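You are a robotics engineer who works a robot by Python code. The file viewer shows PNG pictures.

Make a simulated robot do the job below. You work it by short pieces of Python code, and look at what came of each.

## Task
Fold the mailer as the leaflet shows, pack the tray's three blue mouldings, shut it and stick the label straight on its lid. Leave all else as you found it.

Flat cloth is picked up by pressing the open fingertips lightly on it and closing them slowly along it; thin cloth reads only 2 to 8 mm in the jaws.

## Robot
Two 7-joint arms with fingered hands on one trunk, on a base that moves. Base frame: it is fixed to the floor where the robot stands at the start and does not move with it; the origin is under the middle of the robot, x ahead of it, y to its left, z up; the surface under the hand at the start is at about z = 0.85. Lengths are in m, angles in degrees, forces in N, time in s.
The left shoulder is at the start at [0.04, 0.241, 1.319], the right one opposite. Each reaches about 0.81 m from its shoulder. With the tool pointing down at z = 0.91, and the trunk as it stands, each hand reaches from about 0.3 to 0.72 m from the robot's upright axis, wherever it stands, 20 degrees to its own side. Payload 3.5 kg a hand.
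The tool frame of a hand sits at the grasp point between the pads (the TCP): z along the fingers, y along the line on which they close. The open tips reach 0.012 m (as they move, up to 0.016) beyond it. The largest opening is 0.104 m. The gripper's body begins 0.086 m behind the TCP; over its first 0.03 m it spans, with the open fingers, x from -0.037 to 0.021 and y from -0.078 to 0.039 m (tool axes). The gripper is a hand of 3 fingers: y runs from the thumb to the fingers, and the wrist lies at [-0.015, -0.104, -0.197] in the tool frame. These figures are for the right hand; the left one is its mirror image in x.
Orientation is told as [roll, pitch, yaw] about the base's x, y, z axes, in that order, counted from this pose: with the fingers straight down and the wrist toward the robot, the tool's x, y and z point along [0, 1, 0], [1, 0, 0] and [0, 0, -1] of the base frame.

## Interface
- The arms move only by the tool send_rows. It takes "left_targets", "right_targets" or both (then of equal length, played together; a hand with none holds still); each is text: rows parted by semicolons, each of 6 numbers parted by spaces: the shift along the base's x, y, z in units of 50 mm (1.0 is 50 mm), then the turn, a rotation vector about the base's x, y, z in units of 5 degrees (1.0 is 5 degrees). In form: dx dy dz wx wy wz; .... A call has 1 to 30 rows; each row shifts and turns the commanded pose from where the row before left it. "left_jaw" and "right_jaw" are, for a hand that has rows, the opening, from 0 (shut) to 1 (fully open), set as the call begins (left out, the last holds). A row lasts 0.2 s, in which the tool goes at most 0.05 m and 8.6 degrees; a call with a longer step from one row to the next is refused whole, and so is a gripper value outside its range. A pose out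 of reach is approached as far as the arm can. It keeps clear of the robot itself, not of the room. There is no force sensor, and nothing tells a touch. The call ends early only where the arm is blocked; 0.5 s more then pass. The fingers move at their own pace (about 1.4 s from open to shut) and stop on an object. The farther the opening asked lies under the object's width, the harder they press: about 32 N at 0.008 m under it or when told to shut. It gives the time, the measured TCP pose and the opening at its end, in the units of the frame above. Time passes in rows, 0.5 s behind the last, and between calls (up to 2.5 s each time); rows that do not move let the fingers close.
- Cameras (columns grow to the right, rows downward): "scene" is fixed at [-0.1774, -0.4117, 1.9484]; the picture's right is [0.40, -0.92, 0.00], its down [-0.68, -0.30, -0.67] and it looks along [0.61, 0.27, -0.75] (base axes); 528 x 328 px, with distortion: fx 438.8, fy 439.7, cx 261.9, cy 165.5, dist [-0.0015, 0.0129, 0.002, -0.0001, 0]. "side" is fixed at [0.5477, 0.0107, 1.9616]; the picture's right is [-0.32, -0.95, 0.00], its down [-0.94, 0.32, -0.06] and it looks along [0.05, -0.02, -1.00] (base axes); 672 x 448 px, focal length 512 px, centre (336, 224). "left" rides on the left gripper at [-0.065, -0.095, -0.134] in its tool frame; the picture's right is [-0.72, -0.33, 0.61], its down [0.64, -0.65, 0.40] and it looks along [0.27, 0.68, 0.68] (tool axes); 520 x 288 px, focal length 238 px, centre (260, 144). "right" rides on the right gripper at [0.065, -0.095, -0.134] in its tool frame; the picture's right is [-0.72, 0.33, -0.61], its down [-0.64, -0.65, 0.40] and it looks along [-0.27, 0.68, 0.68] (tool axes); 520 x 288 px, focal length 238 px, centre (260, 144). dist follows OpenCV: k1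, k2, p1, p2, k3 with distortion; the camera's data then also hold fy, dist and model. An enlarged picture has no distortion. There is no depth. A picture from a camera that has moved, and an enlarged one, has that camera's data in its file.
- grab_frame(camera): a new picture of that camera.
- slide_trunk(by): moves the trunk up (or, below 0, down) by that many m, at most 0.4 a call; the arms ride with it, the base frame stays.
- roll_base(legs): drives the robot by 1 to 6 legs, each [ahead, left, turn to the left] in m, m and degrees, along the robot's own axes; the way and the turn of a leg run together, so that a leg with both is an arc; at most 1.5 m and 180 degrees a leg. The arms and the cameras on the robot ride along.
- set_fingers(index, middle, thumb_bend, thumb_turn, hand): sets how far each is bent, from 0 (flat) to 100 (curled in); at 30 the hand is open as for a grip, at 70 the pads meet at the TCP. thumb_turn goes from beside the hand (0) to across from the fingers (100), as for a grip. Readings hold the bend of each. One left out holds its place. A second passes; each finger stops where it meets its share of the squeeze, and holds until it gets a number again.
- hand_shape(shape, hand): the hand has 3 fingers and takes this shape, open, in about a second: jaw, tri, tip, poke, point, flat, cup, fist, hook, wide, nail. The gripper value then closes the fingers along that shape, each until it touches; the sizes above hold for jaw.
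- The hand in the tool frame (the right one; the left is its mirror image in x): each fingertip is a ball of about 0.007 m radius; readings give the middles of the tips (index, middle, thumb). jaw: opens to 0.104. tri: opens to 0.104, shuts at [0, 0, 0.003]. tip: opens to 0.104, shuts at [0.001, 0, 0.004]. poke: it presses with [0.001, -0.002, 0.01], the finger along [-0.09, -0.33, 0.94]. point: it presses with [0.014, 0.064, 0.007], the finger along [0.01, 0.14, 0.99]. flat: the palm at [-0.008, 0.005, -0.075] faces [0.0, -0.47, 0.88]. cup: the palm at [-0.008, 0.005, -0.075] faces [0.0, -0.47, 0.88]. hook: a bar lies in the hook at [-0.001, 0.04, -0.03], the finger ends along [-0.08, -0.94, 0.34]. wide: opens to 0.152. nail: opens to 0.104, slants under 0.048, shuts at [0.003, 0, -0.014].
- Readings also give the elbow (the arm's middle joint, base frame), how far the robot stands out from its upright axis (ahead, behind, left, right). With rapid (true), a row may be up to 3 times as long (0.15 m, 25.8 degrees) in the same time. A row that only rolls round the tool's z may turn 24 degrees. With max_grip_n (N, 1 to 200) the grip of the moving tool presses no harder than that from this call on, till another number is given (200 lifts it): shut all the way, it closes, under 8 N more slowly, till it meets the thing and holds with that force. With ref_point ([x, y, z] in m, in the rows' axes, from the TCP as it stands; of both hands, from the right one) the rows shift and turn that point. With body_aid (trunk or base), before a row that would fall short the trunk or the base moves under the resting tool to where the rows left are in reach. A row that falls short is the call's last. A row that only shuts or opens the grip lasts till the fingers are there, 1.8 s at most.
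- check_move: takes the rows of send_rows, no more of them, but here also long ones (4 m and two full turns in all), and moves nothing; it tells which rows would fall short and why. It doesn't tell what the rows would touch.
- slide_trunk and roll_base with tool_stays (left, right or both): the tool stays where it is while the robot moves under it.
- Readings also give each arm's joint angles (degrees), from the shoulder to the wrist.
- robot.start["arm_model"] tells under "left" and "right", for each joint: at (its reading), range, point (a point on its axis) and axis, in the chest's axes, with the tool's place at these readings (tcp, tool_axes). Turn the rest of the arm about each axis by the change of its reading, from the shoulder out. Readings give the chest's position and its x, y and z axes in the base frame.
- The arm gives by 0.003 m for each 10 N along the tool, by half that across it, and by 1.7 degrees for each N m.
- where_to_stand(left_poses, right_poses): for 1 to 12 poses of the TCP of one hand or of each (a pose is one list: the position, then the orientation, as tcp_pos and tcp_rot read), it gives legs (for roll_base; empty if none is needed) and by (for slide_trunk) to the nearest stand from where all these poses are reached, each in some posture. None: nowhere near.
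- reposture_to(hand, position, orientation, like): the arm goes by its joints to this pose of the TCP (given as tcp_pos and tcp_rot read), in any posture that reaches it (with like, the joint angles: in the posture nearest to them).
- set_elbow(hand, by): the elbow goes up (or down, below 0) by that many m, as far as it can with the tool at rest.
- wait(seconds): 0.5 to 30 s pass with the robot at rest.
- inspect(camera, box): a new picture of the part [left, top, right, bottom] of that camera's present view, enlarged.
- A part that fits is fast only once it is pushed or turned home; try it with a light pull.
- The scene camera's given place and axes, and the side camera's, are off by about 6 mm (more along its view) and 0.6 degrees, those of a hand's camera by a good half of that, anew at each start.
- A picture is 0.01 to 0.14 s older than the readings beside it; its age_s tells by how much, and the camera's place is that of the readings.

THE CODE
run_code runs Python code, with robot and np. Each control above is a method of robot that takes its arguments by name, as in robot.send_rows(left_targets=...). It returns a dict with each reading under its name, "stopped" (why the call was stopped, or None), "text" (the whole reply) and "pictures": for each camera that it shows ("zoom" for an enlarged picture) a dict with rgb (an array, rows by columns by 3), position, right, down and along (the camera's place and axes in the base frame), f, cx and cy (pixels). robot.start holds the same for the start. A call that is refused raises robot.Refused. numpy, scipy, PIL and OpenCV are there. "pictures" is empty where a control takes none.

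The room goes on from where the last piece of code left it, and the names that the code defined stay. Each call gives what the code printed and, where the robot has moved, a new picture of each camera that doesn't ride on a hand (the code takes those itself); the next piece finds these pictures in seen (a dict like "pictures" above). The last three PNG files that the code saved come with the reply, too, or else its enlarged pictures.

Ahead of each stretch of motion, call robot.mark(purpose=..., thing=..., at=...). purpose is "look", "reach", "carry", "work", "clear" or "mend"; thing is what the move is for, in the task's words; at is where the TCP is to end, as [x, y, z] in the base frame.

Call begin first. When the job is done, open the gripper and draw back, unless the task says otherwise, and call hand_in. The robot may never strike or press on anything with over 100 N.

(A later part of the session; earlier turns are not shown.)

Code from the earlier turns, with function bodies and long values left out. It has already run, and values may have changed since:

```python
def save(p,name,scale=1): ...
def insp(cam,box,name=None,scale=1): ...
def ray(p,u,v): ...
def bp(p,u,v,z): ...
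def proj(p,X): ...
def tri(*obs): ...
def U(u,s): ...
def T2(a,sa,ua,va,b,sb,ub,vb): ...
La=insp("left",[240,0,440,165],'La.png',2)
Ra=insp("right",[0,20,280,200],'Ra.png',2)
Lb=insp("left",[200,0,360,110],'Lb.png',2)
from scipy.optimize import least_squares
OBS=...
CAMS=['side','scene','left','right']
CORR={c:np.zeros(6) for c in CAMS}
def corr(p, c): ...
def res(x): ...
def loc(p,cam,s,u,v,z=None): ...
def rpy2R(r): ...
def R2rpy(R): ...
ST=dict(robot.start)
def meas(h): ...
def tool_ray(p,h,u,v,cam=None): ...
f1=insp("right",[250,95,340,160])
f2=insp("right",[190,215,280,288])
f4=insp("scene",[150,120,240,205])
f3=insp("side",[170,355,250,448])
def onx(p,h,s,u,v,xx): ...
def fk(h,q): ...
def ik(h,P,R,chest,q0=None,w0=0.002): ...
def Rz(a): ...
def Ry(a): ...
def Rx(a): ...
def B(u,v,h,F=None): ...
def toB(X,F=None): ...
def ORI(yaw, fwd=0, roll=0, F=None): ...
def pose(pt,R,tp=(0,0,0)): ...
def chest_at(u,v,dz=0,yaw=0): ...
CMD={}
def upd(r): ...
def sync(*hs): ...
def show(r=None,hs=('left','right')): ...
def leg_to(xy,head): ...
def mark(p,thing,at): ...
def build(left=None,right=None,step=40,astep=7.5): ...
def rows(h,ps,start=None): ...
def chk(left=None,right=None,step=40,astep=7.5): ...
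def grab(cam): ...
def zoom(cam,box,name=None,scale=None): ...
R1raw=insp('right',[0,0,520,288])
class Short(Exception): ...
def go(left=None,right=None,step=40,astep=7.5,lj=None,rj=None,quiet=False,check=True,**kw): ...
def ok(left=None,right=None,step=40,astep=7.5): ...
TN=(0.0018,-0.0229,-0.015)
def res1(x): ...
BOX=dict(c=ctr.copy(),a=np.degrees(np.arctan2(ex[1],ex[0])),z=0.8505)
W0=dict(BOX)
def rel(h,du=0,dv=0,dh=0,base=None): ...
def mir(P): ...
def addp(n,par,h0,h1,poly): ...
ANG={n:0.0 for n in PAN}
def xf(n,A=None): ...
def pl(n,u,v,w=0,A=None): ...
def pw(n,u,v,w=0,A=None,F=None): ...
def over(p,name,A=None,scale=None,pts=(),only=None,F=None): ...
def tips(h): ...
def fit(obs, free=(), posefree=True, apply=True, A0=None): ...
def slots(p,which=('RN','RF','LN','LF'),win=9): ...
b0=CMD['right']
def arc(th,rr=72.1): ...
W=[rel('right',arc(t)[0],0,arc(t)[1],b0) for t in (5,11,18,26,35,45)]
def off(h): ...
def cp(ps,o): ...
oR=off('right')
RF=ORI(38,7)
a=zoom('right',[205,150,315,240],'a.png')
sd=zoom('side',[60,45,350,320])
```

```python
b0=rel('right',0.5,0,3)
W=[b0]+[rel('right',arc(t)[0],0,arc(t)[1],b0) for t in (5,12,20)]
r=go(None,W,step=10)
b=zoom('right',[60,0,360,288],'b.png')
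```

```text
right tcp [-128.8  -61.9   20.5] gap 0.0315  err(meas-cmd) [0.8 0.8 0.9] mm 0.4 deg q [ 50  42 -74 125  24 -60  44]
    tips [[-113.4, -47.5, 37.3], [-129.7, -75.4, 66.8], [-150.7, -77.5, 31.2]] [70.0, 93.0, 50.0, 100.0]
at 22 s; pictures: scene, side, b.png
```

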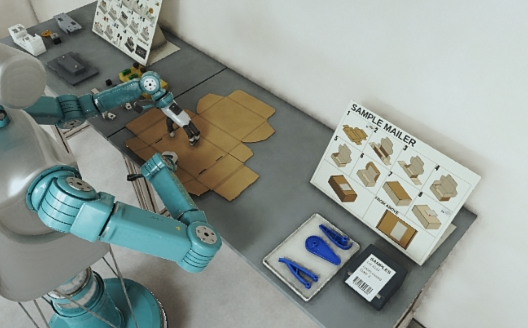

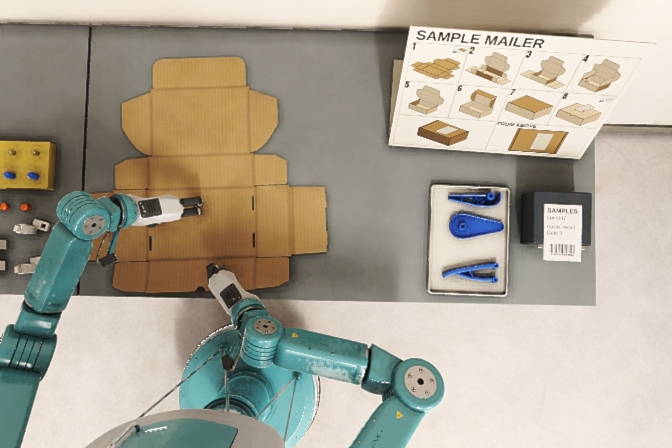

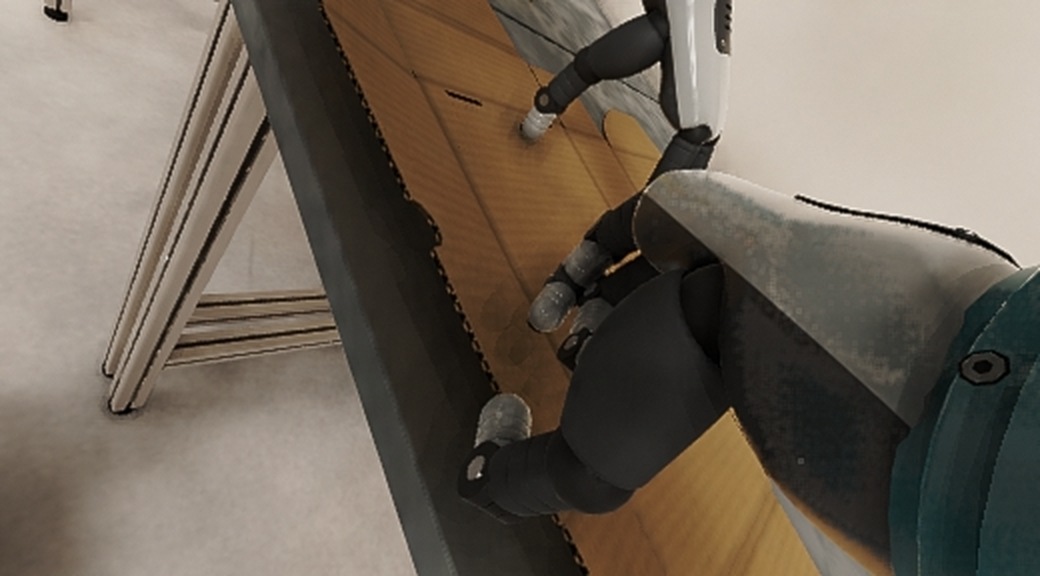

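```python
BOX['z']=0.8487;W0['z']=0.8487
sd=zoom('side',[60,45,350,320]);fit(slots(sd,('RN','RF','LN')))
ANG['F']=20
over(sd,'s.png',pts=tips('left')+tips('right'))
a=zoom('right',[60,0,360,288]);over(a,'a.png',pts=tips('left')+tips('right'))
c=zoom('scene',[110,110,270,215]);over(c,'c.png',pts=tips('left')+tips('right'))
show()
```

```text
pose [5.8 0.5] 1.62 {} res mm [-0.1  0.4 -0.2 -0.3  0.3 -0.1]
left tcp [16.5 51.3 17.4] gap 0.0713  err(meas-cmd) [ 0.2 -2.7  8.6] mm 0.5 deg q [ 51  11 -35  70  58 -76 -45]
    tips [[21.0, 8.3, 14.1], [37.6, 12.3, 13.7], [6.1, 95.8, 14.6]] [42.0, 42.0, 43.0, 99.0]
right tcp [-132.3  -59.4   22.3] gap 0.0315  err(meas-cmd) [0.8 0.8 0.9] mm 0.4 deg q [ 50  42 -74 125  24 -60  44]
    tips [[-116.7, -45.2, 39.1], [-133.5, -72.9, 68.6], [-154.5, -74.5, 33.0]] [70.0, 93.0, 50.0, 100.0]
at 22 s; pictures: s.png, a.png, c.png
```

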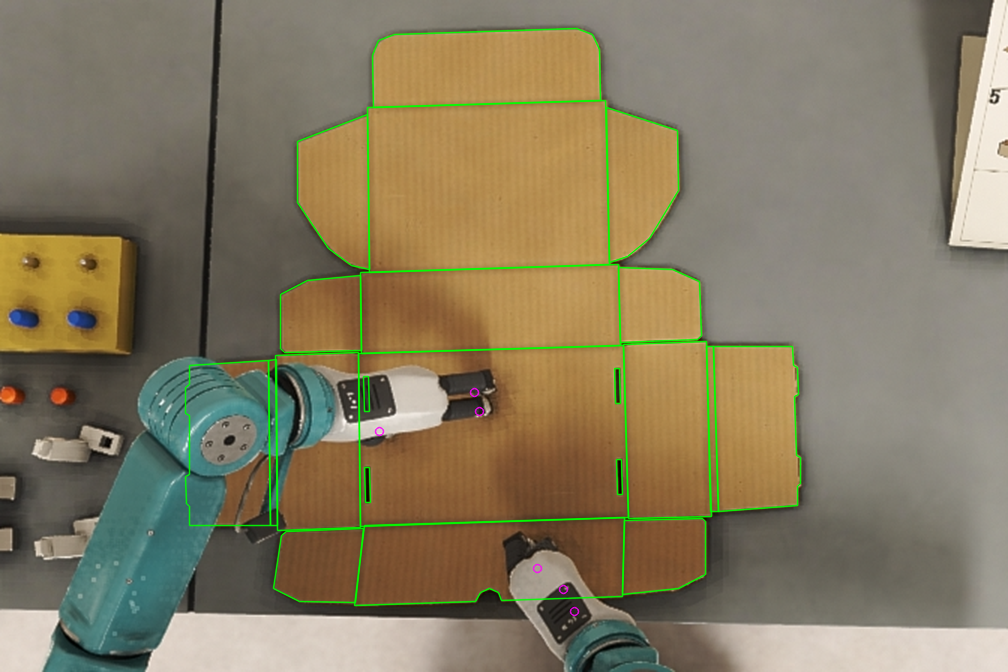

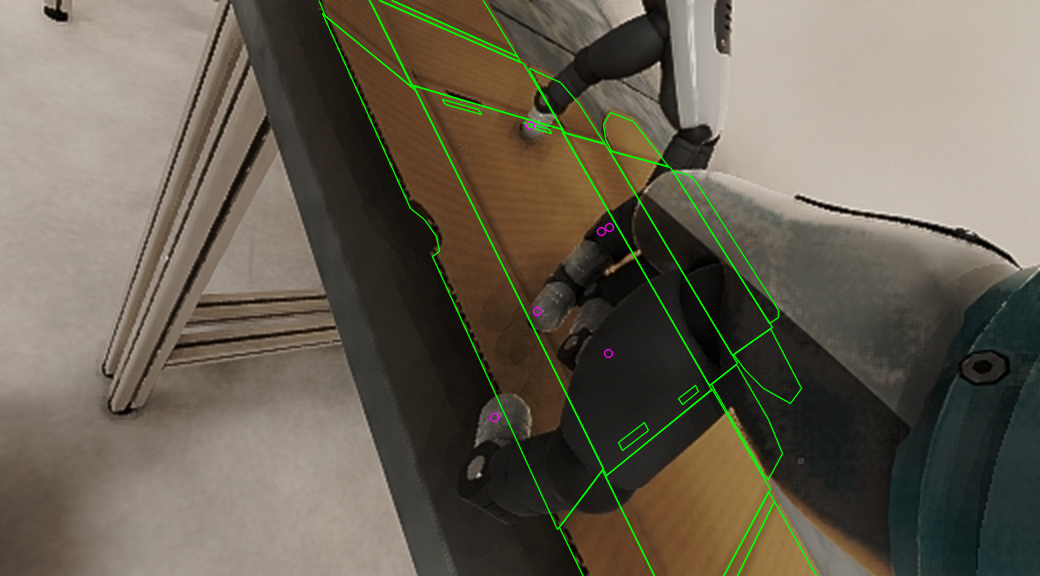

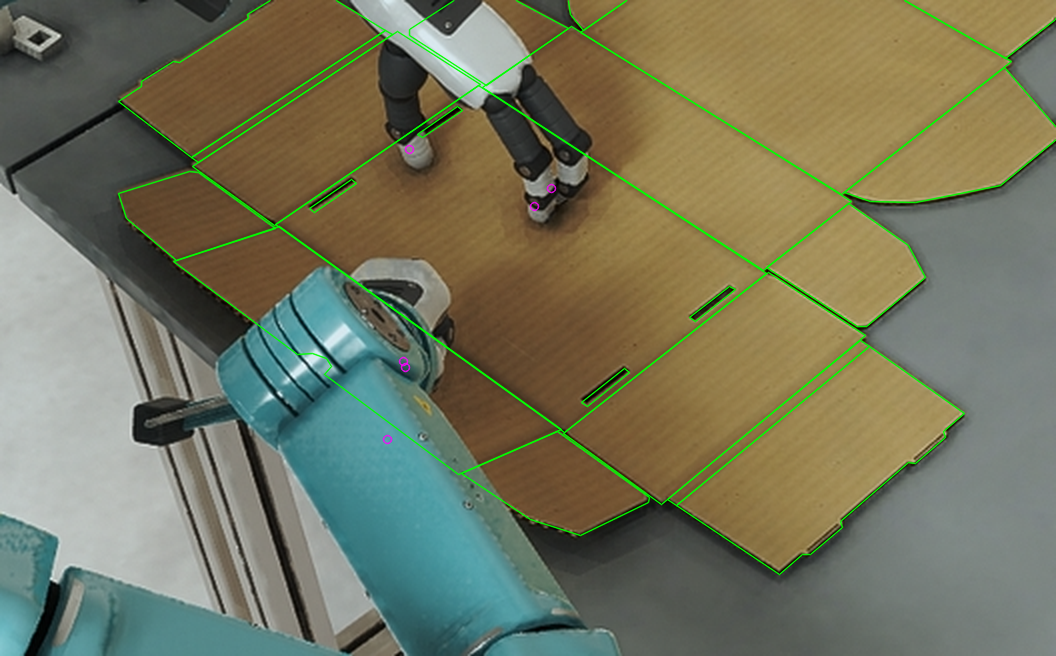

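```python
def raw(cam,box,name=None,pts=()):
    p=robot.inspect(camera=cam,box=[int(b) for b in box])['pictures']['zoom']
    if name: over(corr(p,CORR[cam]),name,pts=pts,only=['none'])
    return p
TL=tips('left');TR=tips('right')
k1=raw('scene',[150,115,215,160],'k1.png',TL)
k2=raw('right',[170,30,260,90],'k2.png',TL)
k3=raw('left',[215,90,400,288],'k3.png',TL)
for k,c,s in((k1,'scene',2),(k2,'right',2),(k3,'left',2)): print([np.round(proj(corr(k,CORR[c]),t)*s) for t in TL])
```

```text
[array([651., 407.]), array([690., 364.]), array([360., 273.])]
[array([1336.,  820.]), array([1378.,  798.]), array([998., 308.])]
[array([382., 179.]), array([343., 216.]), array([495., 481.])]
at 22 s; pictures: k1.png, k2.png, k3.png
```

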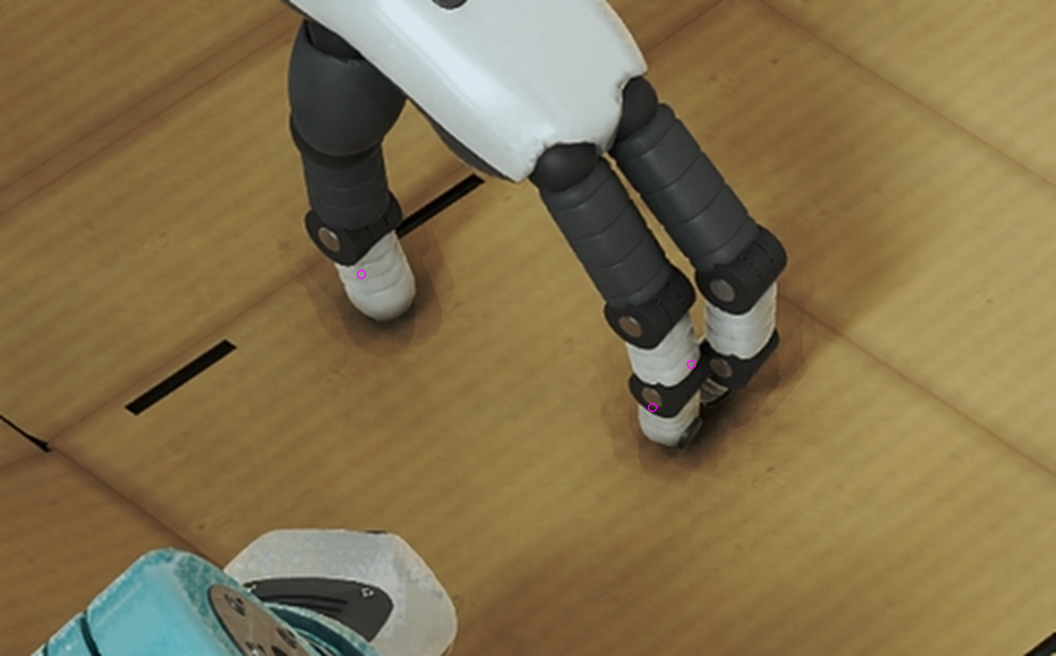

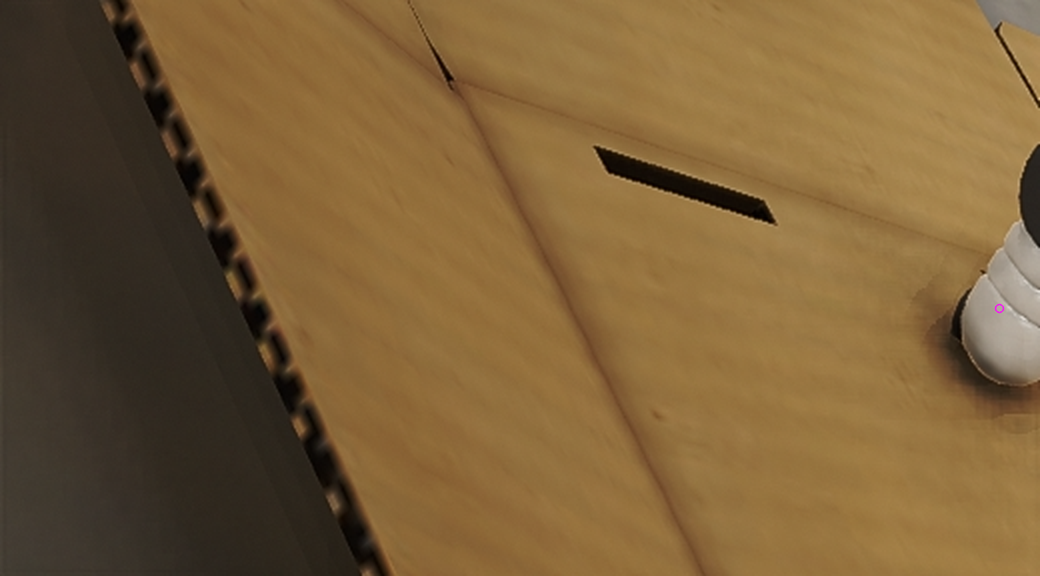

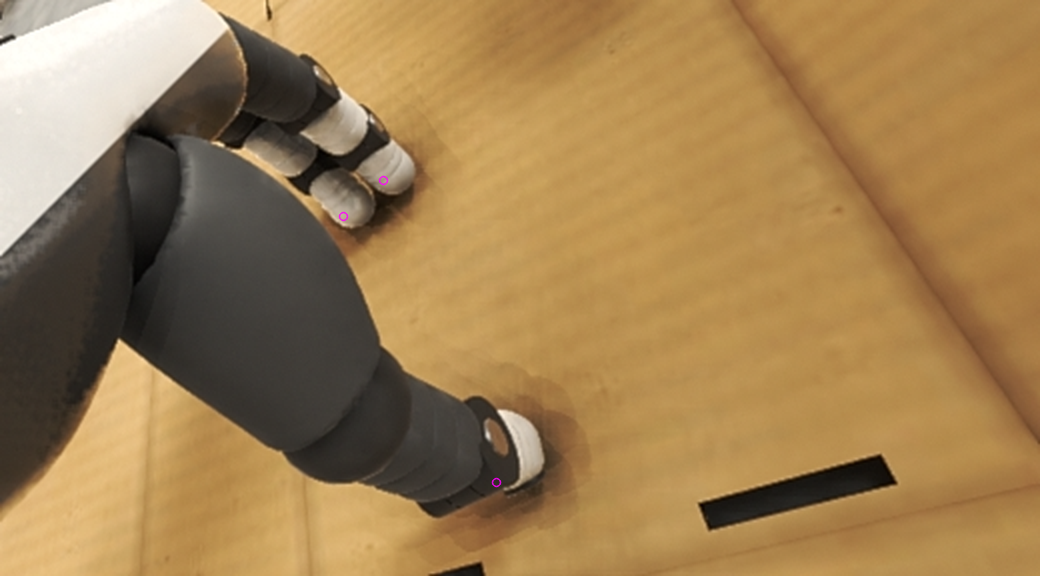

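```python
sdr=raw('side',[60,45,350,320]);o=slots(corr(sdr,CORR['side']),('LN','RN','RF'))
scr=raw('scene',[110,110,270,215]);o2=slots(corr(scr,CORR['scene']),('LN','RN','RF'))
OBS['LSN2']=[('side',sdr,1,o[0][2],o[0][3]),('scene',k1,2,180,377),('right',k2,2,686,185),('left',k3,2,798,493)]
OBS['RSN2']=[('side',sdr,1,o[1][2],o[1][3]),('scene',scr,1,o2[1][2],o2[1][3])]
OBS['RSF2']=[('side',sdr,1,o[2][2],o[2][3]),('scene',scr,1,o2[2][2],o2[2][3])]
def tips0(h):
    P=np.array(robot.start[h+'_tcp_pos']);R=rpy2R(robot.start[h+'_tcp_rot']);return [P+R@np.array(t) for t in robot.start[h+'_fingertips']]
t0R=tips0('right');t0L=tips0('left')
KN=[('right',f1,2,288,350,t0R[0],1.0),('right',f1,2,399,455,t0R[1],1.0),('right',f2,2,376,412,t0R[2],1.5),('scene',f4,2,612,525,t0R[2],1.5),
    ('side',f3,1.5,540,112,t0L[0],2.0),('side',f3,1.5,672,582,t0L[2],2.5),
    ('scene',k1,2,382,288,TL[2],1.3),('scene',k1,2,668,417,TL[0],1.3),('right',k2,2,1013,333,TL[2],1.3),
    ('left',k3,2,390,169,TL[0],1.0),('left',k3,2,350,204,TL[1],1.0),('left',k3,2,512,460,TL[2],1.5)]
names=list(OBS)
EP={id(La):0,id(Lb):0,id(Ra):1,id(R1raw):2,id(k2):3,id(k3):4}
def res2(x):
    cs={c:x[6*i:6*i+6] for i,c in enumerate(CAMS)};z=x[24];nz=x[25:55].reshape(5,6);P=x[55:].reshape(-1,2);r=[];cache={}
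    def C(c,p,own=False):
        k=(id(p),own)
        if k not in cache: cache[k]=corr(p,cs[c]+(nz[EP[id(p)]] if id(p) in EP and not own else 0))
        return cache[k]
    for n,xy in zip(names,P):
        for c,p,s,u,v in OBS[n]:
            q=C(c,p);X=np.r_[xy,z];d=(X-q['position'])@q['along']
            r+=list((proj(q,X)-[U(u,s),U(v,s)])*d/q['f']/0.0007)
    for c,p,s,u,v,X,sg in KN:
        q=C(c,p,p is k3);d=(X-q['position'])@q['along'];r+=list((proj(q,X)-[U(u,s),U(v,s)])*d/q['f']/sg*1000)
    for c in CAMS:
        k=1 if c in('side','scene') else 0.55
        r+=list(cs[c][:3]/(np.array([.004,.004,.008])*k))+list(cs[c][3:]/(np.radians(0.4)*k))
    for e in nz: r+=list(e[:3]/.0012)+list(e[3:]/np.radians(.2))
    return np.array(r)
x0=np.r_[np.zeros(24),0.851,np.zeros(30),np.concatenate([bp(OBS[n][0][1],U(OBS[n][0][3],OBS[n][0][2]),U(OBS[n][0][4],OBS[n][0][2]),.851)[:2] for n in names])]
sol=least_squares(res2,x0,x_scale=0.001);x=sol.x;cov=np.linalg.inv(sol.jac.T@sol.jac)
print('z',x[24],np.sqrt(cov[24,24]),sol.cost,len(sol.fun)-len(x))
for i,c in enumerate(CAMS): print(c,np.round(x[6*i:6*i+3]*1000,1),np.round(np.degrees(x[6*i+3:6*i+6]),2))
print(np.round(x[25:55].reshape(5,6)*[1000,1000,1000,57,57,57],2))
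print(np.round(sol.fun[-54-24:-54],1))
PT={n:x[55+2*i:57+2*i] for i,n in enumerate(names)}
c2=(PT['RSN']+PT['RSF']+PT['LSF']+PT['LSN'])/4;print(c2,toB(np.r_[c2,.85],W0),np.linalg.norm(PT['LIF']-PT['RIF']))
```

```text
z 0.8551475632778176 0.0010673635023243616 24.605944183081604 99
side [-1.3  1.5  0.2] [-0.11  0.14 -0.33]
scene [-1.7  1.4  1.5] [ 0.61 -0.38 -0.27]
left [-5.1  0.8 -3.4] [ 0.13 -0.18  0.06]
right [-0.8  0.1 -6.3] [ 0.03 -0.1   0.07]
[[-0.95 -0.68  0.02  0.16 -0.15 -0.03]
 [ 0.4  -0.27 -0.29 -0.03  0.05  0.09]
 [ 0.27  0.6  -1.14  0.06 -0.04 -0.  ]
 [ 0.14  0.58  0.29 -0.09  0.04 -0.03]
 [-0.3   1.1  -0.35 -0.07 -0.01  0.05]]
[-0.4 -0.2 -0.7  0.3  0.4 -1.   0.7  0.2  0.3  0.6 -0.8 -0.  -0.4 -0.8  0.4  0.1  0.3 -1.1  0.1 -0.4  0.3  0.  -1.   0.3]
[0.69077885 0.26764047] [-2.17195343  4.02284732  1.3       ] 0.5342472089628996
at 22 s; pictures: 121_zoom.png, 122_zoom.png
```

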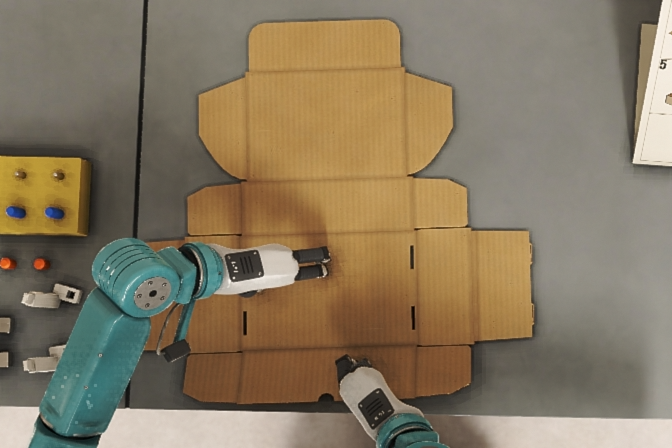

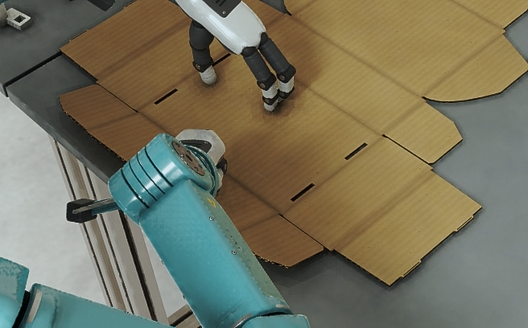

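```python
sol=least_squares(lambda x:np.r_[res2(x),(x[24]-0.8528)/0.0005],x,x_scale=0.001);x=sol.x;print(x[24],sol.cost)
for i,c in enumerate(CAMS): CORR[c]=x[6*i:6*i+6];print(c,np.round(x[6*i:6*i+3]*1000,1),np.round(np.degrees(x[6*i+3:6*i+6]),2))
PT={n:x[55+2*i:57+2*i] for i,n in enumerate(names)}
ctr=(PT['RSN']+PT['RSF']+PT['LSF']+PT['LSN'])/4
ey=(PT['LIF']+PT['LIN']-PT['RIF']-PT['RIN']);ey/=np.linalg.norm(ey);ex=np.array([ey[1],-ey[0]])
W0=dict(c=ctr.copy(),a=np.degrees(np.arctan2(ex[1],ex[0])),z=0.8505);BOX['z']=0.8505;print(W0,np.linalg.norm(PT['LIF']-PT['RIF']))
sd=corr(sdr,CORR['side']);fit(slots(sd,('RN','RF','LN')));fit(slots(sd,('RN','RF','LN')))
a=zoom('right',[60,0,360,288]);over(a,'a.png',pts=tips('left')+tips('right'))
show()
```

```text
0.8532200624019807 26.5803445438398
side [-1.3  1.4 -1.1] [-0.07  0.14 -0.33]
scene [-1.4  1.4 -1.1] [ 0.59 -0.36 -0.28]
left [-5.1  1.  -3.3] [ 0.13 -0.18  0.09]
right [-0.9  0.  -5.8] [ 0.01 -0.11  0.04]
{'c': array([0.69184198, 0.26806381]), 'a': -18.293771151227226, 'z': 0.8505} 0.535891016500389
pose [ 6.2 -0.2] 1.36 {} res mm [-0.4  0.3 -0.1 -0.3  0.5 -0. ]
pose [ 5.7 -0. ] 1.61 {} res mm [-0.3  0.4 -0.4 -0.2  0.8 -0.2]
left tcp [17.8 47.  15.6] gap 0.0713  err(meas-cmd) [ 0.2 -2.7  8.6] mm 0.5 deg q [ 51  11 -35  70  58 -76 -45]
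    tips [[22.3, 4.0, 12.3], [38.9, 8.0, 11.9], [7.5, 91.5, 12.8]] [42.0, 42.0, 43.0, 99.0]
right tcp [-131.   -63.6   20.5] gap 0.0315  err(meas-cmd) [0.8 0.8 0.9] mm 0.4 deg q [ 50  42 -74 125  24 -60  44]
    tips [[-115.4, -49.4, 37.3], [-132.2, -77.1, 66.8], [-153.3, -78.7, 31.2]] [70.0, 93.0, 50.0, 100.0]
at 22 s; pictures: a.png
```

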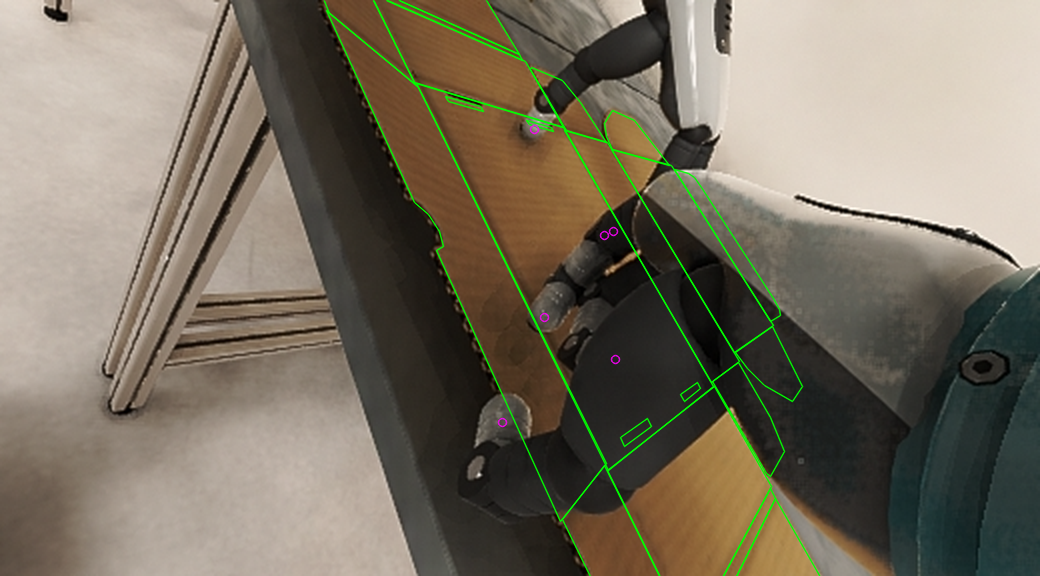

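```python
TN=tuple(ST['right_fingertips'][2]);oR=off('right');RF=CMD['right'][1]
def Fpt(th,a,n,v=-78.7):
    t=np.radians(th);return B(-76.5-a*np.cos(t)+n*np.sin(t),v,1.2+a*np.sin(t)+n*np.cos(t))
d0=Rz(BOX['a'])@np.array([-8.6,0,6.5])/1000
W=[cp(pose(Fpt(t,72.1,0)+d0,RF,TN),oR) for t in (30,42,54,66,74)]+[cp(pose(Fpt(t,a,n),RF,TN),oR) for t,a,n in ((79,70,-10),(84,60,-9.5),(92,58,-9.5))]
mark('work','mailer front wall',W[-1][0])
r=go(None,W,step=16)
sd=zoom('side',[60,45,350,320]);fit(slots(sd,('RN','RF','LF')),apply=False)
ANG['F']=92
a=zoom('right',[60,0,360,288]);over(a,'a.png',pts=tips('right'))
c=zoom('scene',[110,110,270,215]);over(c,'c.png',pts=tips('right'))
```

```text
right tcp [-62.4 -63.1  49.7] gap 0.0311  err(meas-cmd) [0.2 1.2 2. ] mm 0.4 deg q [ 58  38 -71 114  36 -58  36]
    tips [[-46.6, -49.0, 66.5], [-63.4, -76.6, 96.0], [-83.5, -76.5, 61.9]] [70.0, 93.0, 50.0, 100.0]
pose [ 8.2 -1.9] 3.64 {} res mm [ 0.2 -0.  -0.5  0.1  0.3 -0.1]
at 24 s; pictures: scene, side, a.png, c.png
```

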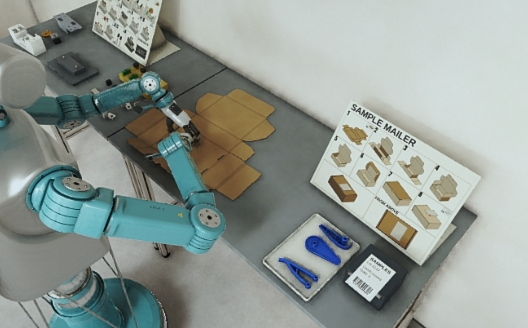

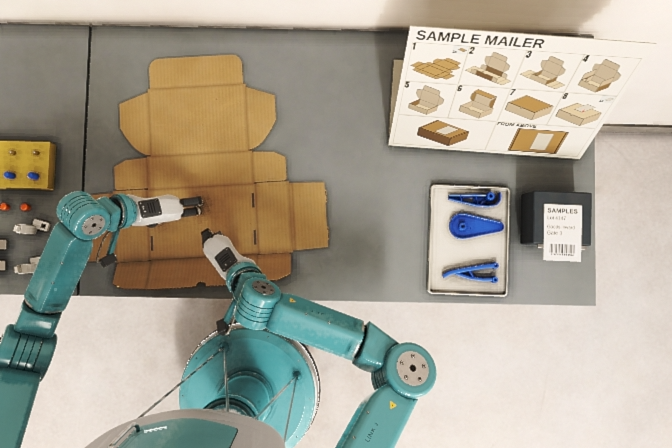

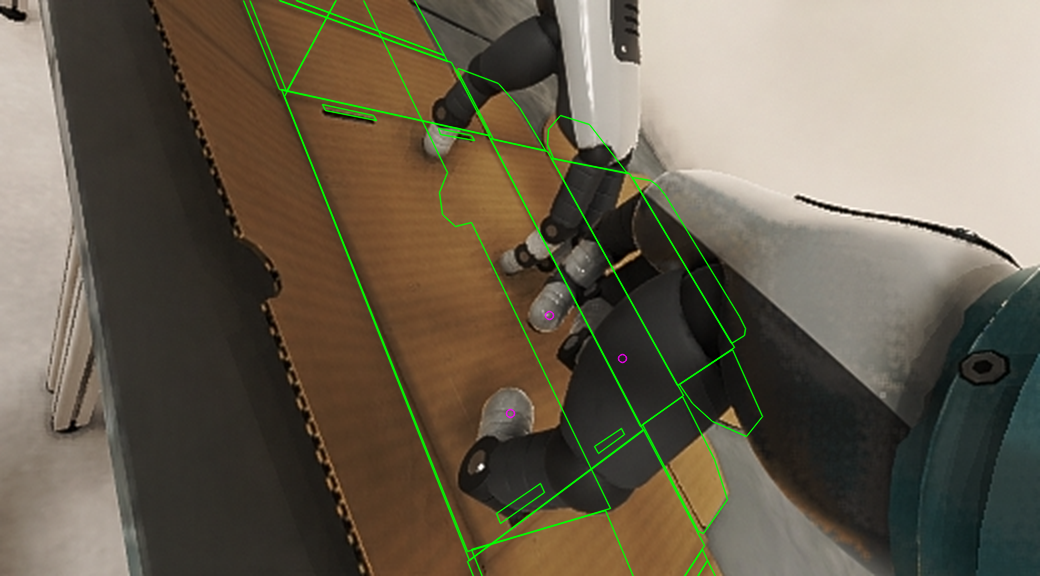

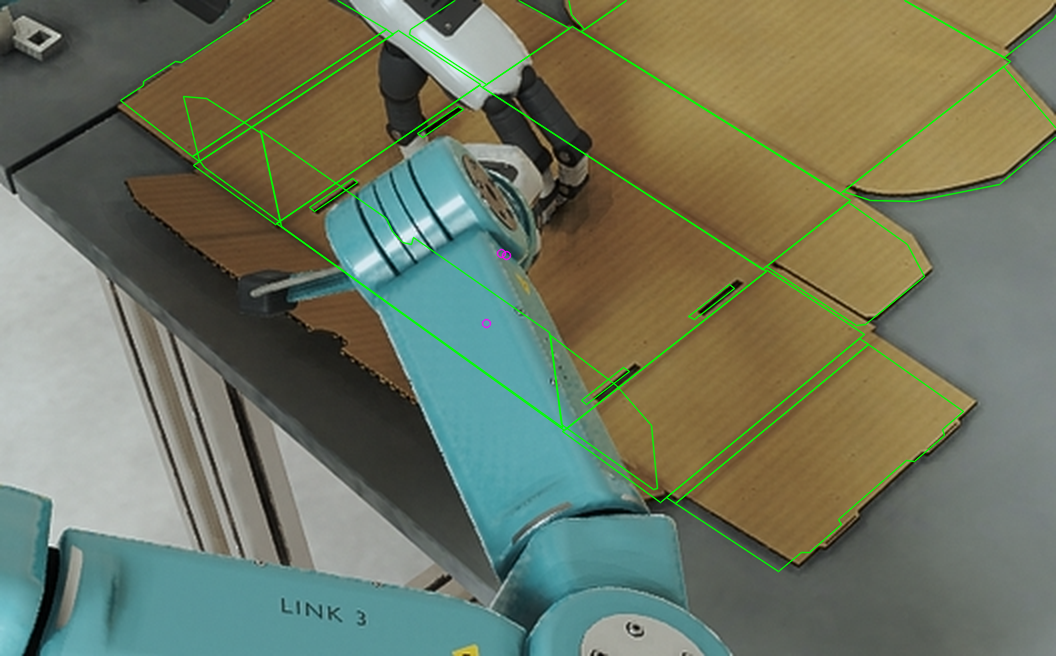

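```python
fit(slots(sd,('RN','RF','LF')));fit(slots(sd,('RN','RF','LN')))
ANG['F']=27
fit([(c,2,126,183,'FeL',-131.3,186.4),(a,2,240,235,'F',-148.6,11),(a,2,268,300,'F',-148.6,-11)],free=('F',),posefree=False)
oR=off('right');RF=ORI(15,30);vv=-42
W=[cp(pose(p_,R_,TN),oR) for p_,R_ in ((B(-150,-60,62),ORI(26,20)),(B(-166,vv,42),RF),(B(-158,vv,19),RF))]+[cp(pose(Fpt(t,58,-9.5,vv),RF,TN),oR) for t in (ANG['F'],45,60,75,90)]
print(ok(None,W+[cp(pose(Fpt(t,58,-9.5,vv),RF,TN),oR) for t in (110,130)]))
mark('mend','mailer front wall',W[-1][0])
r=go(None,W,step=[35,25,25,18,18,18,18,18])
sd=zoom('side',[60,45,350,320]);ANG['F']=90;over(sd,'s.png')
a=zoom('right',[60,0,360,288]);over(a,'a.png',pts=tips('right'))
c=zoom('scene',[110,110,270,215]);over(c,'c.png',pts=tips('right'))
```

```text
pose [ 8.2 -1.9] 3.64 {} res mm [ 0.2 -0.  -0.5  0.1  0.3 -0.1]
pose [ 9.  -1.8] 3.25 {} res mm [-0.2  0.  -0.3  0.1  0.5 -0.1]
pose [ 9.  -1.8] 3.25 {'F': 31.2} res mm [-0.5 -1.   0.6  1.  -0.7  0.2]
['every row is in reach']
right tcp [-57.1 -36.6  58.2] gap 0.0324  err(meas-cmd) [0.9 0.2 0.5] mm 0.4 deg q [ 40  31 -68 120 -15 -64  64]
    tips [[-45.3, -31.5, 81.9], [-80.0, -53.2, 97.3], [-85.6, -41.9, 58.1]] [70.0, 93.0, 50.0, 100.0]
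at 27 s; pictures: scene, side, s.png, a.png, c.png
```

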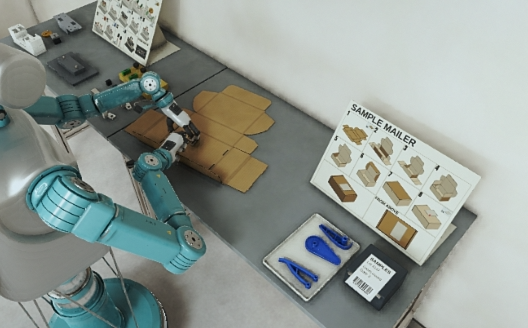

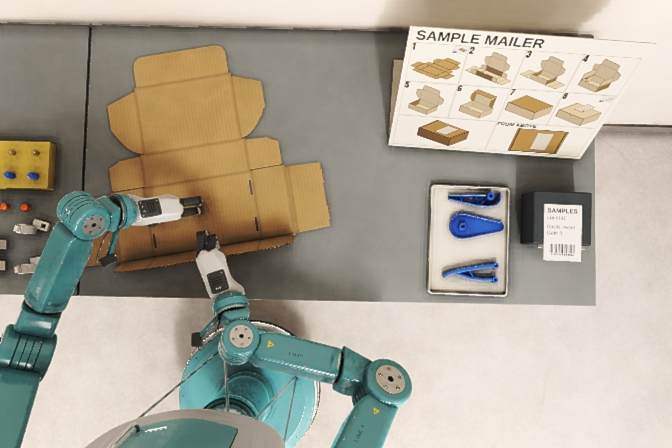

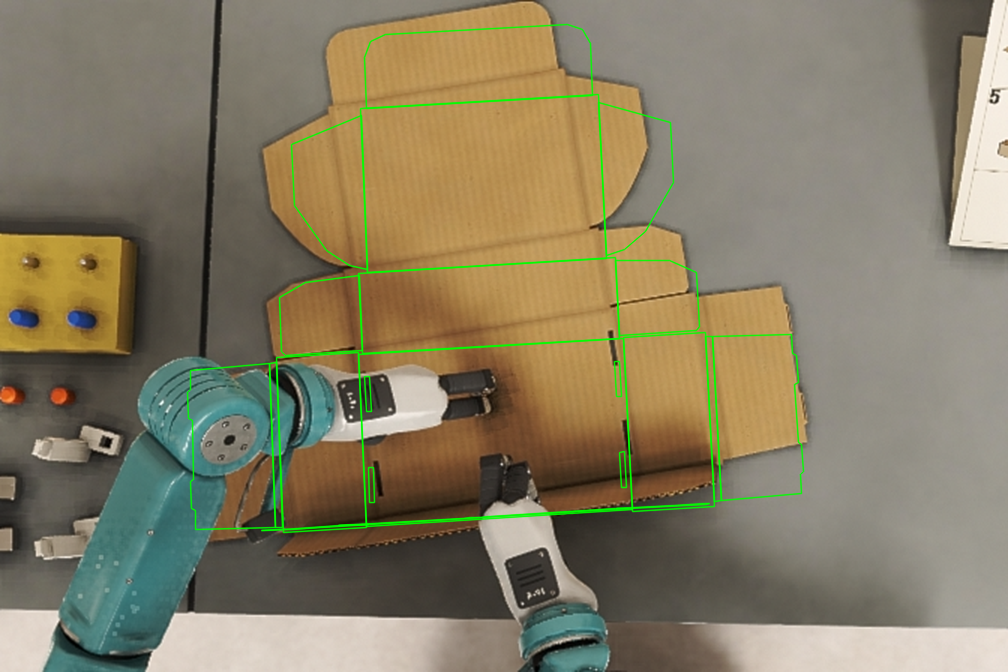

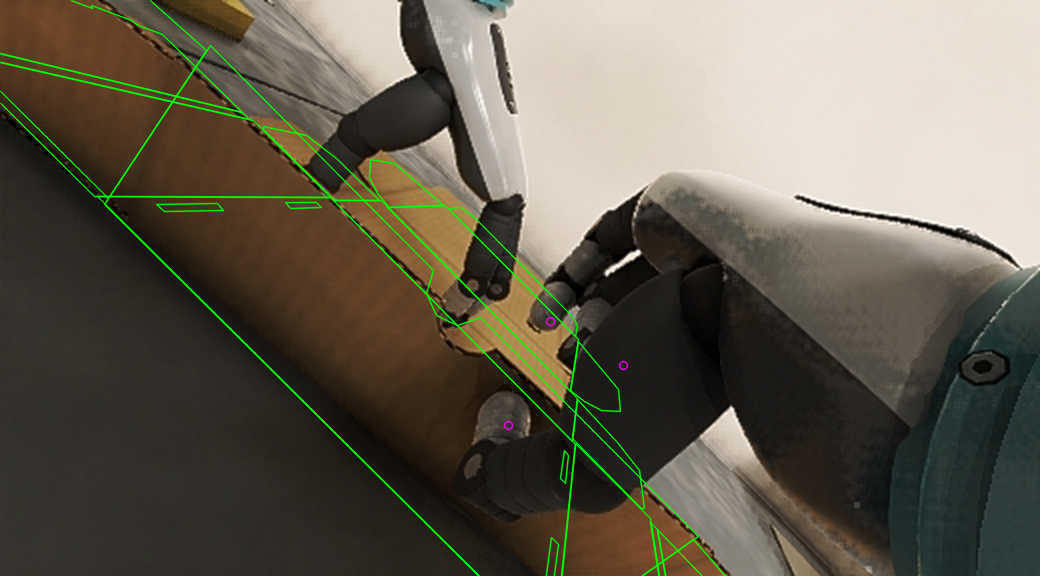

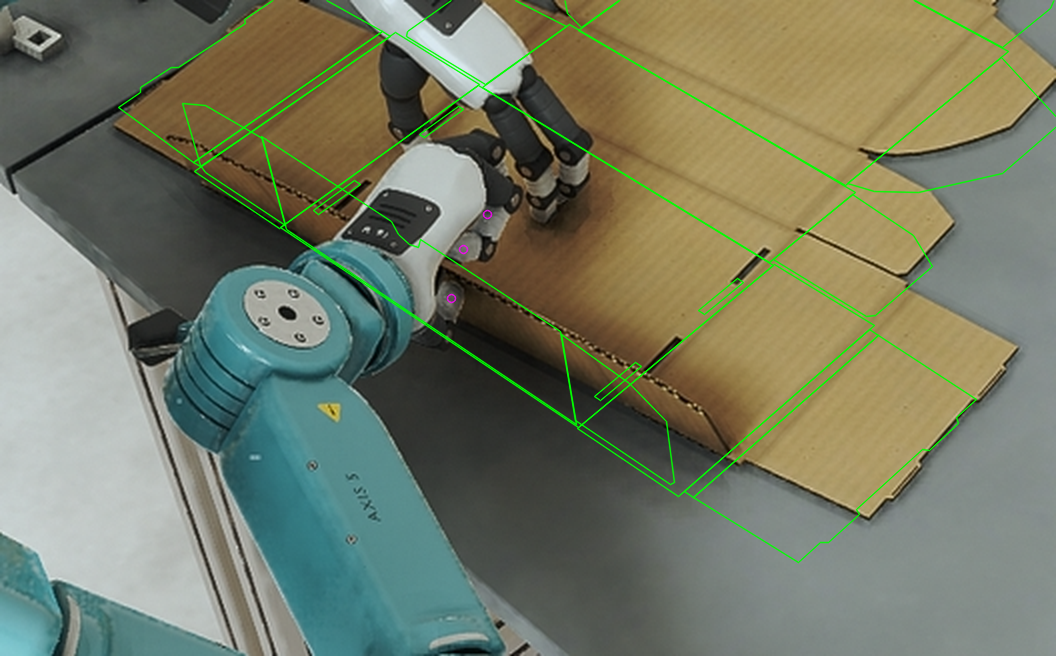

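```python
fit([(sd,1.5,613,347,'base',40.4,-111.2),(sd,1.5,625,438,'base',-40.4,-111.2),(sd,1.5,378,478,'base',-40.4,111.2)])
fit(slots(sd,('RN','RF','LN')))
fit([(sd,1.5,279,553,'FeL',-131.3,186.4),(c,2,168,137,'FeL',-131.3,186.4),(c,2,707,417,'FeR',-131.3,-186.4)],free=('F',),posefree=False)
show()
oR=off('right');RF=CMD['right'][1];vv=toB(tips('right')[2])[1]
W=[cp(pose(Fpt(t,58,-9.5,vv),RF,TN),oR) for t in (62,48)]+[cp(pose(B(-165,vv,46),RF,TN),oR)]
mark('mend','mailer',B(45,0,12))
r=go(None,W,step=20)
sd=zoom('side',[60,45,350,320]);fit(slots(sd,('RN','RF','LN')));ANG['F']=52
over(sd,'s.png')
c=zoom('scene',[110,110,270,215]);over(c,'c.png',pts=tips('right'))
```

```text
pose [25.5 -2.2] 9.05 {} res mm [-0.7  0.8  1.  -0.6 -0.3 -0.3]
pose [23.4 -2.7] 9.22 {} res mm [-0.7 -1.8  0.1  1.9  0.6 -0.2]
pose [23.4 -2.7] 9.22 {'F': 72.0} res mm [-1.3  1.5 -0.5 -0.7 -1.1 -1.7]
left tcp [ 9.1 50.3 13.8] gap 0.071  err(meas-cmd) [ 2.  -2.1  6.8] mm 0.8 deg q [ 51  11 -35  70  58 -76 -46]
    tips [[9.3, 7.2, 9.3], [24.6, 8.9, 10.7], [4.6, 93.4, 11.2]] [42.0, 42.0, 43.0, 100.0]
right tcp [-74.8 -27.3  58.2] gap 0.0324  err(meas-cmd) [0.9 0.1 0.5] mm 0.4 deg q [ 40  31 -68 120 -15 -64  64]
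    tips [[-62.4, -23.4, 81.9], [-99.2, -41.4, 97.3], [-103.7, -29.5, 58.1]] [70.0, 93.0, 50.0, 100.0]
right tcp [-134.1  -25.9   48.2] gap 0.031  err(meas-cmd) [3.  0.4 2.3] mm 0.5 deg q [ 32  35 -71 129 -24 -68  67]
    tips [[-121.8, -22.0, 71.9], [-158.6, -40.1, 87.3], [-161.5, -28.0, 49.6]] [70.0, 93.0, 50.0, 100.0]
pose [25.6 -2.4] 9.44 {} res mm [-0.2 -0.1 -0.3  0.3  0.5 -0.2]
at 28 s; pictures: scene, side, s.png, c.png
```

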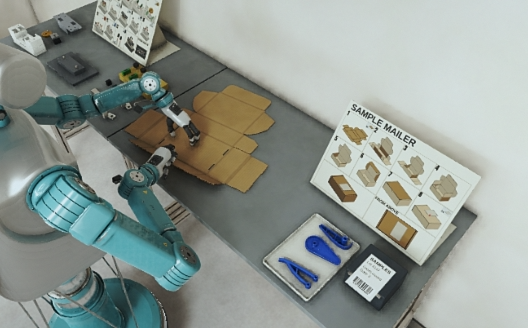

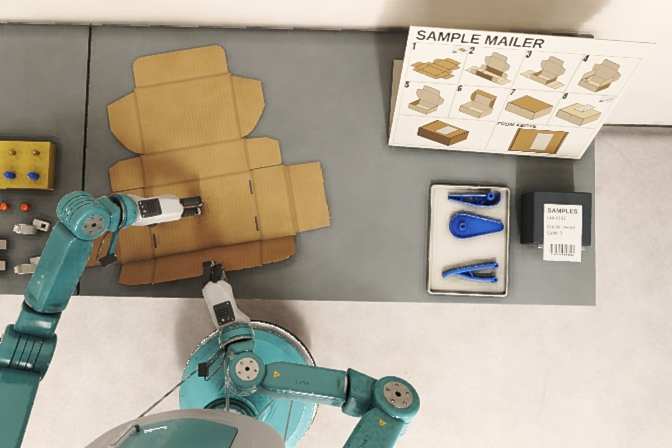

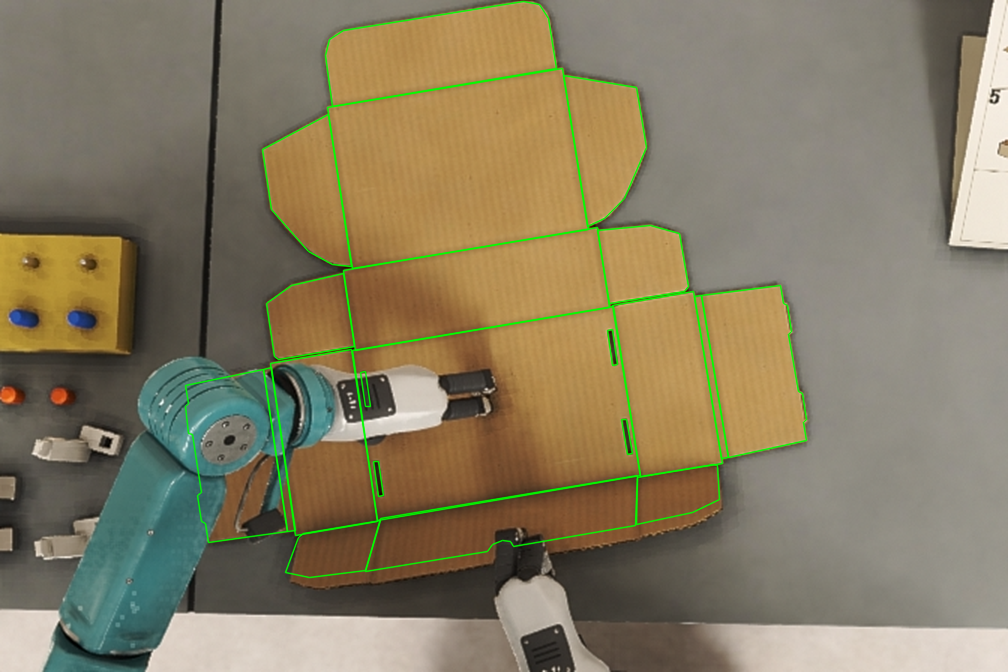

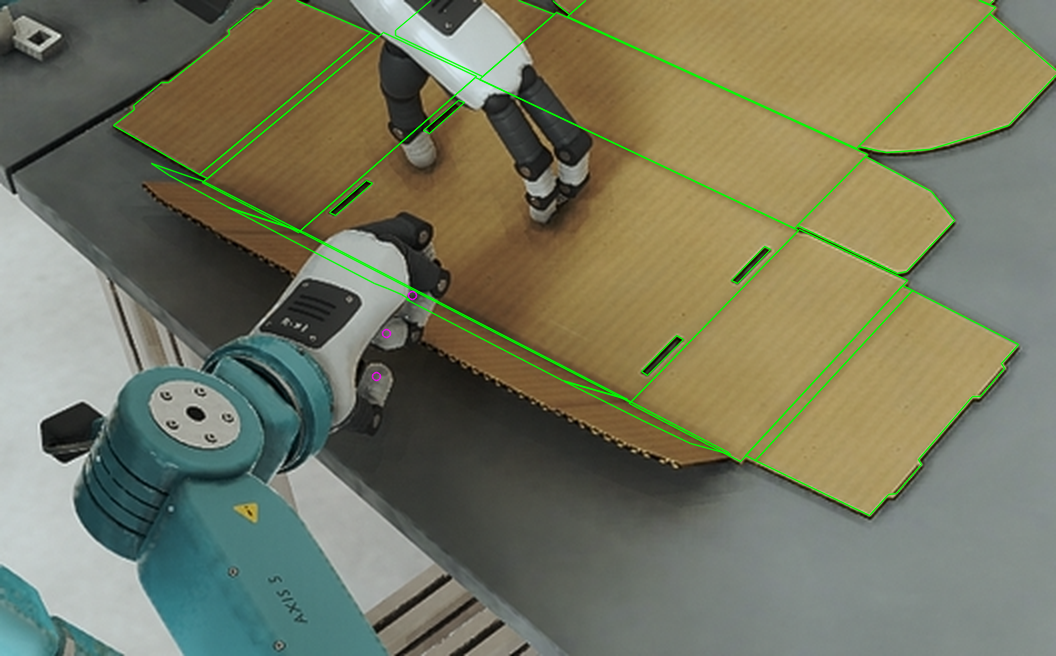

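```python
fit([(sd,1.5,289,580,'FeL',-131.3,186.4),(c,2,143,185,'FeL',-131.3,186.4),(c,2,680,465,'FeR',-131.3,-186.4)],free=('F',),posefree=False)
oL=Rz(BOX['a'])@np.array([0,-1.8,2])/1000
RL=ORI(-84)
mark('mend','mailer',B(42,0,13))
r=go([rel('left',3,0,16),cp(pose(B(38,10,26),RL),oL),cp(pose(B(42,0,18),RL),oL)],step=[10,14,8],lj=1.0)
r=go([rel('left',0,0,-7.5)],step=5)
c=zoom('scene',[140,100,220,170],'c.png')
```

```text
pose [25.6 -2.4] 9.44 {'F': 39.6} res mm [ 1.2  1.6  0.  -1.1  0.4 -0.4]
left tcp [40.8  1.5 16.8] gap 0.0951  err(meas-cmd) [-1.2 -0.3  0.8] mm 0.3 deg q [ 62   0 -36  47  57 -71 -52]
    tips [[41.0, -58.2, 13.0], [58.1, -56.3, 13.3], [34.0, 61.2, 15.7]] [30.0, 30.0, 35.0, 97.0]
left tcp [41.2 -0.  12.2] gap 0.0948  err(meas-cmd) [-0.8 -1.8  3.7] mm 0.4 deg q [ 62   0 -36  45  58 -70 -53]
    tips [[41.4, -59.8, 8.8], [58.9, -57.9, 9.5], [34.5, 59.6, 10.7]] [30.0, 30.0, 35.0, 97.0]
at 31 s; pictures: scene, side, c.png
```

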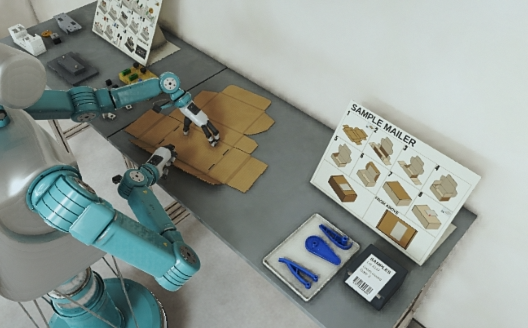

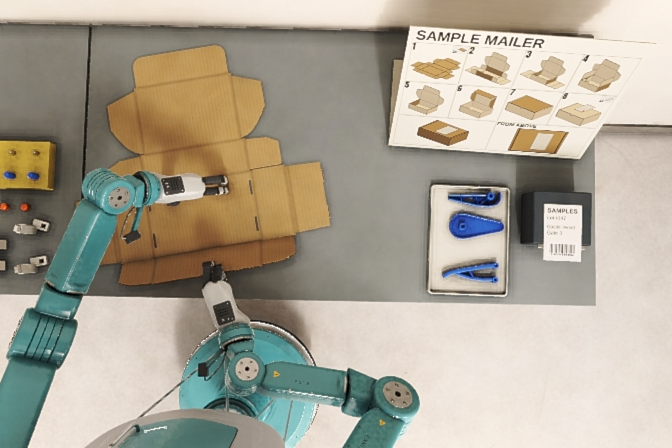

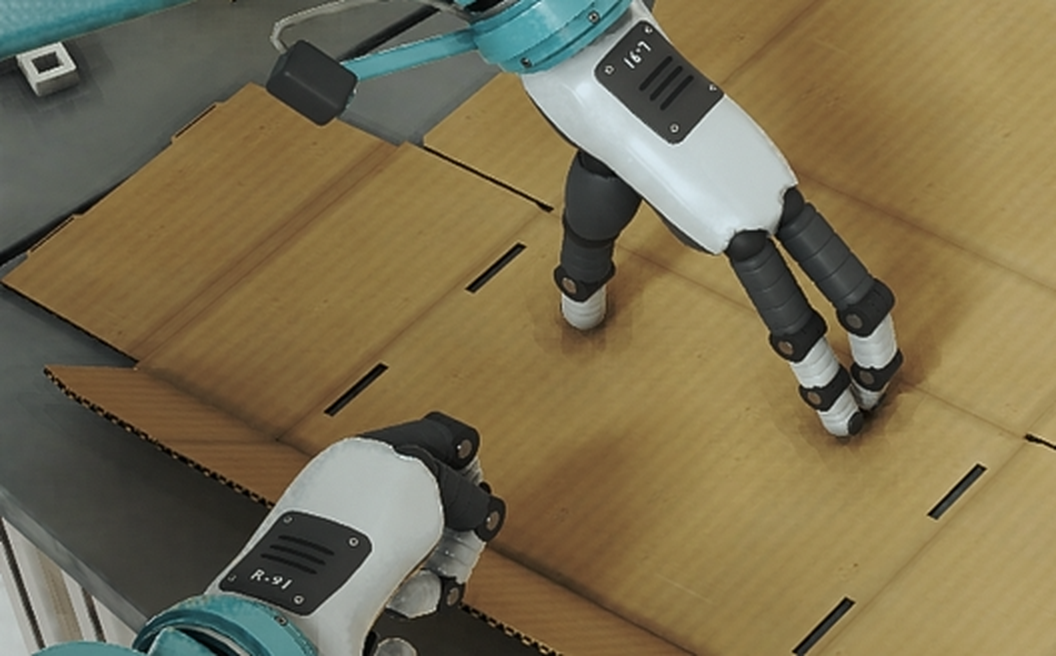

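```python
def carry(ps,F0,F1):
    T=Rz(F1['a']-F0['a']);return (np.r_[F1['c'],F1['z']]+T@(ps[0]-np.r_[F0['c'],F0['z']]),T@ps[1])
def frame(u,v,a): return dict(c=B(u,v,0,W0)[:2],a=W0['a']+a,z=W0['z'])
F1=frame(-15,-3,0)
l0=rel('left',0,0,-1.5);oR=off('right')
RF=ORI(24,30,F=F1)
Lw=[l0,carry(l0,BOX,F1)]
Rw=[rel('right',-4,0,6),cp(pose(B(-160,-22,56,F1),RF,TN),oR)]
print(ok(Lw,Rw+[cp(pose(B(-152,-22,26,F1),RF,TN),oR)]))
mark('mend','mailer',Lw[-1][0])
r=go(Lw,Rw,step=9)
BOX.update(F1)
sd=zoom('side',[60,45,350,320]);over(sd,'s.png')
```

```text
['every row is in reach']
left tcp [ 0.2 -2.3 13.4] gap 0.095  err(meas-cmd) [-1.4 -3.3  6.4] mm 1.3 deg q [ 57   3 -37  58  59 -76 -55]
    tips [[-9.0, -61.4, 10.6], [8.6, -63.9, 10.1], [3.0, 57.6, 11.3]] [30.0, 30.0, 35.0, 97.0]
right tcp [-175.1   17.8   54.9] gap 0.031  err(meas-cmd) [0.9 1.8 0.7] mm 0.4 deg q [ 30  31 -75 133 -26 -70  62]
    tips [[-163.3, 22.9, 78.6], [-198.2, 1.5, 94.0], [-202.2, 13.1, 56.3]] [70.0, 93.0, 50.0, 100.0]
at 36 s; pictures: scene, side, s.png
```

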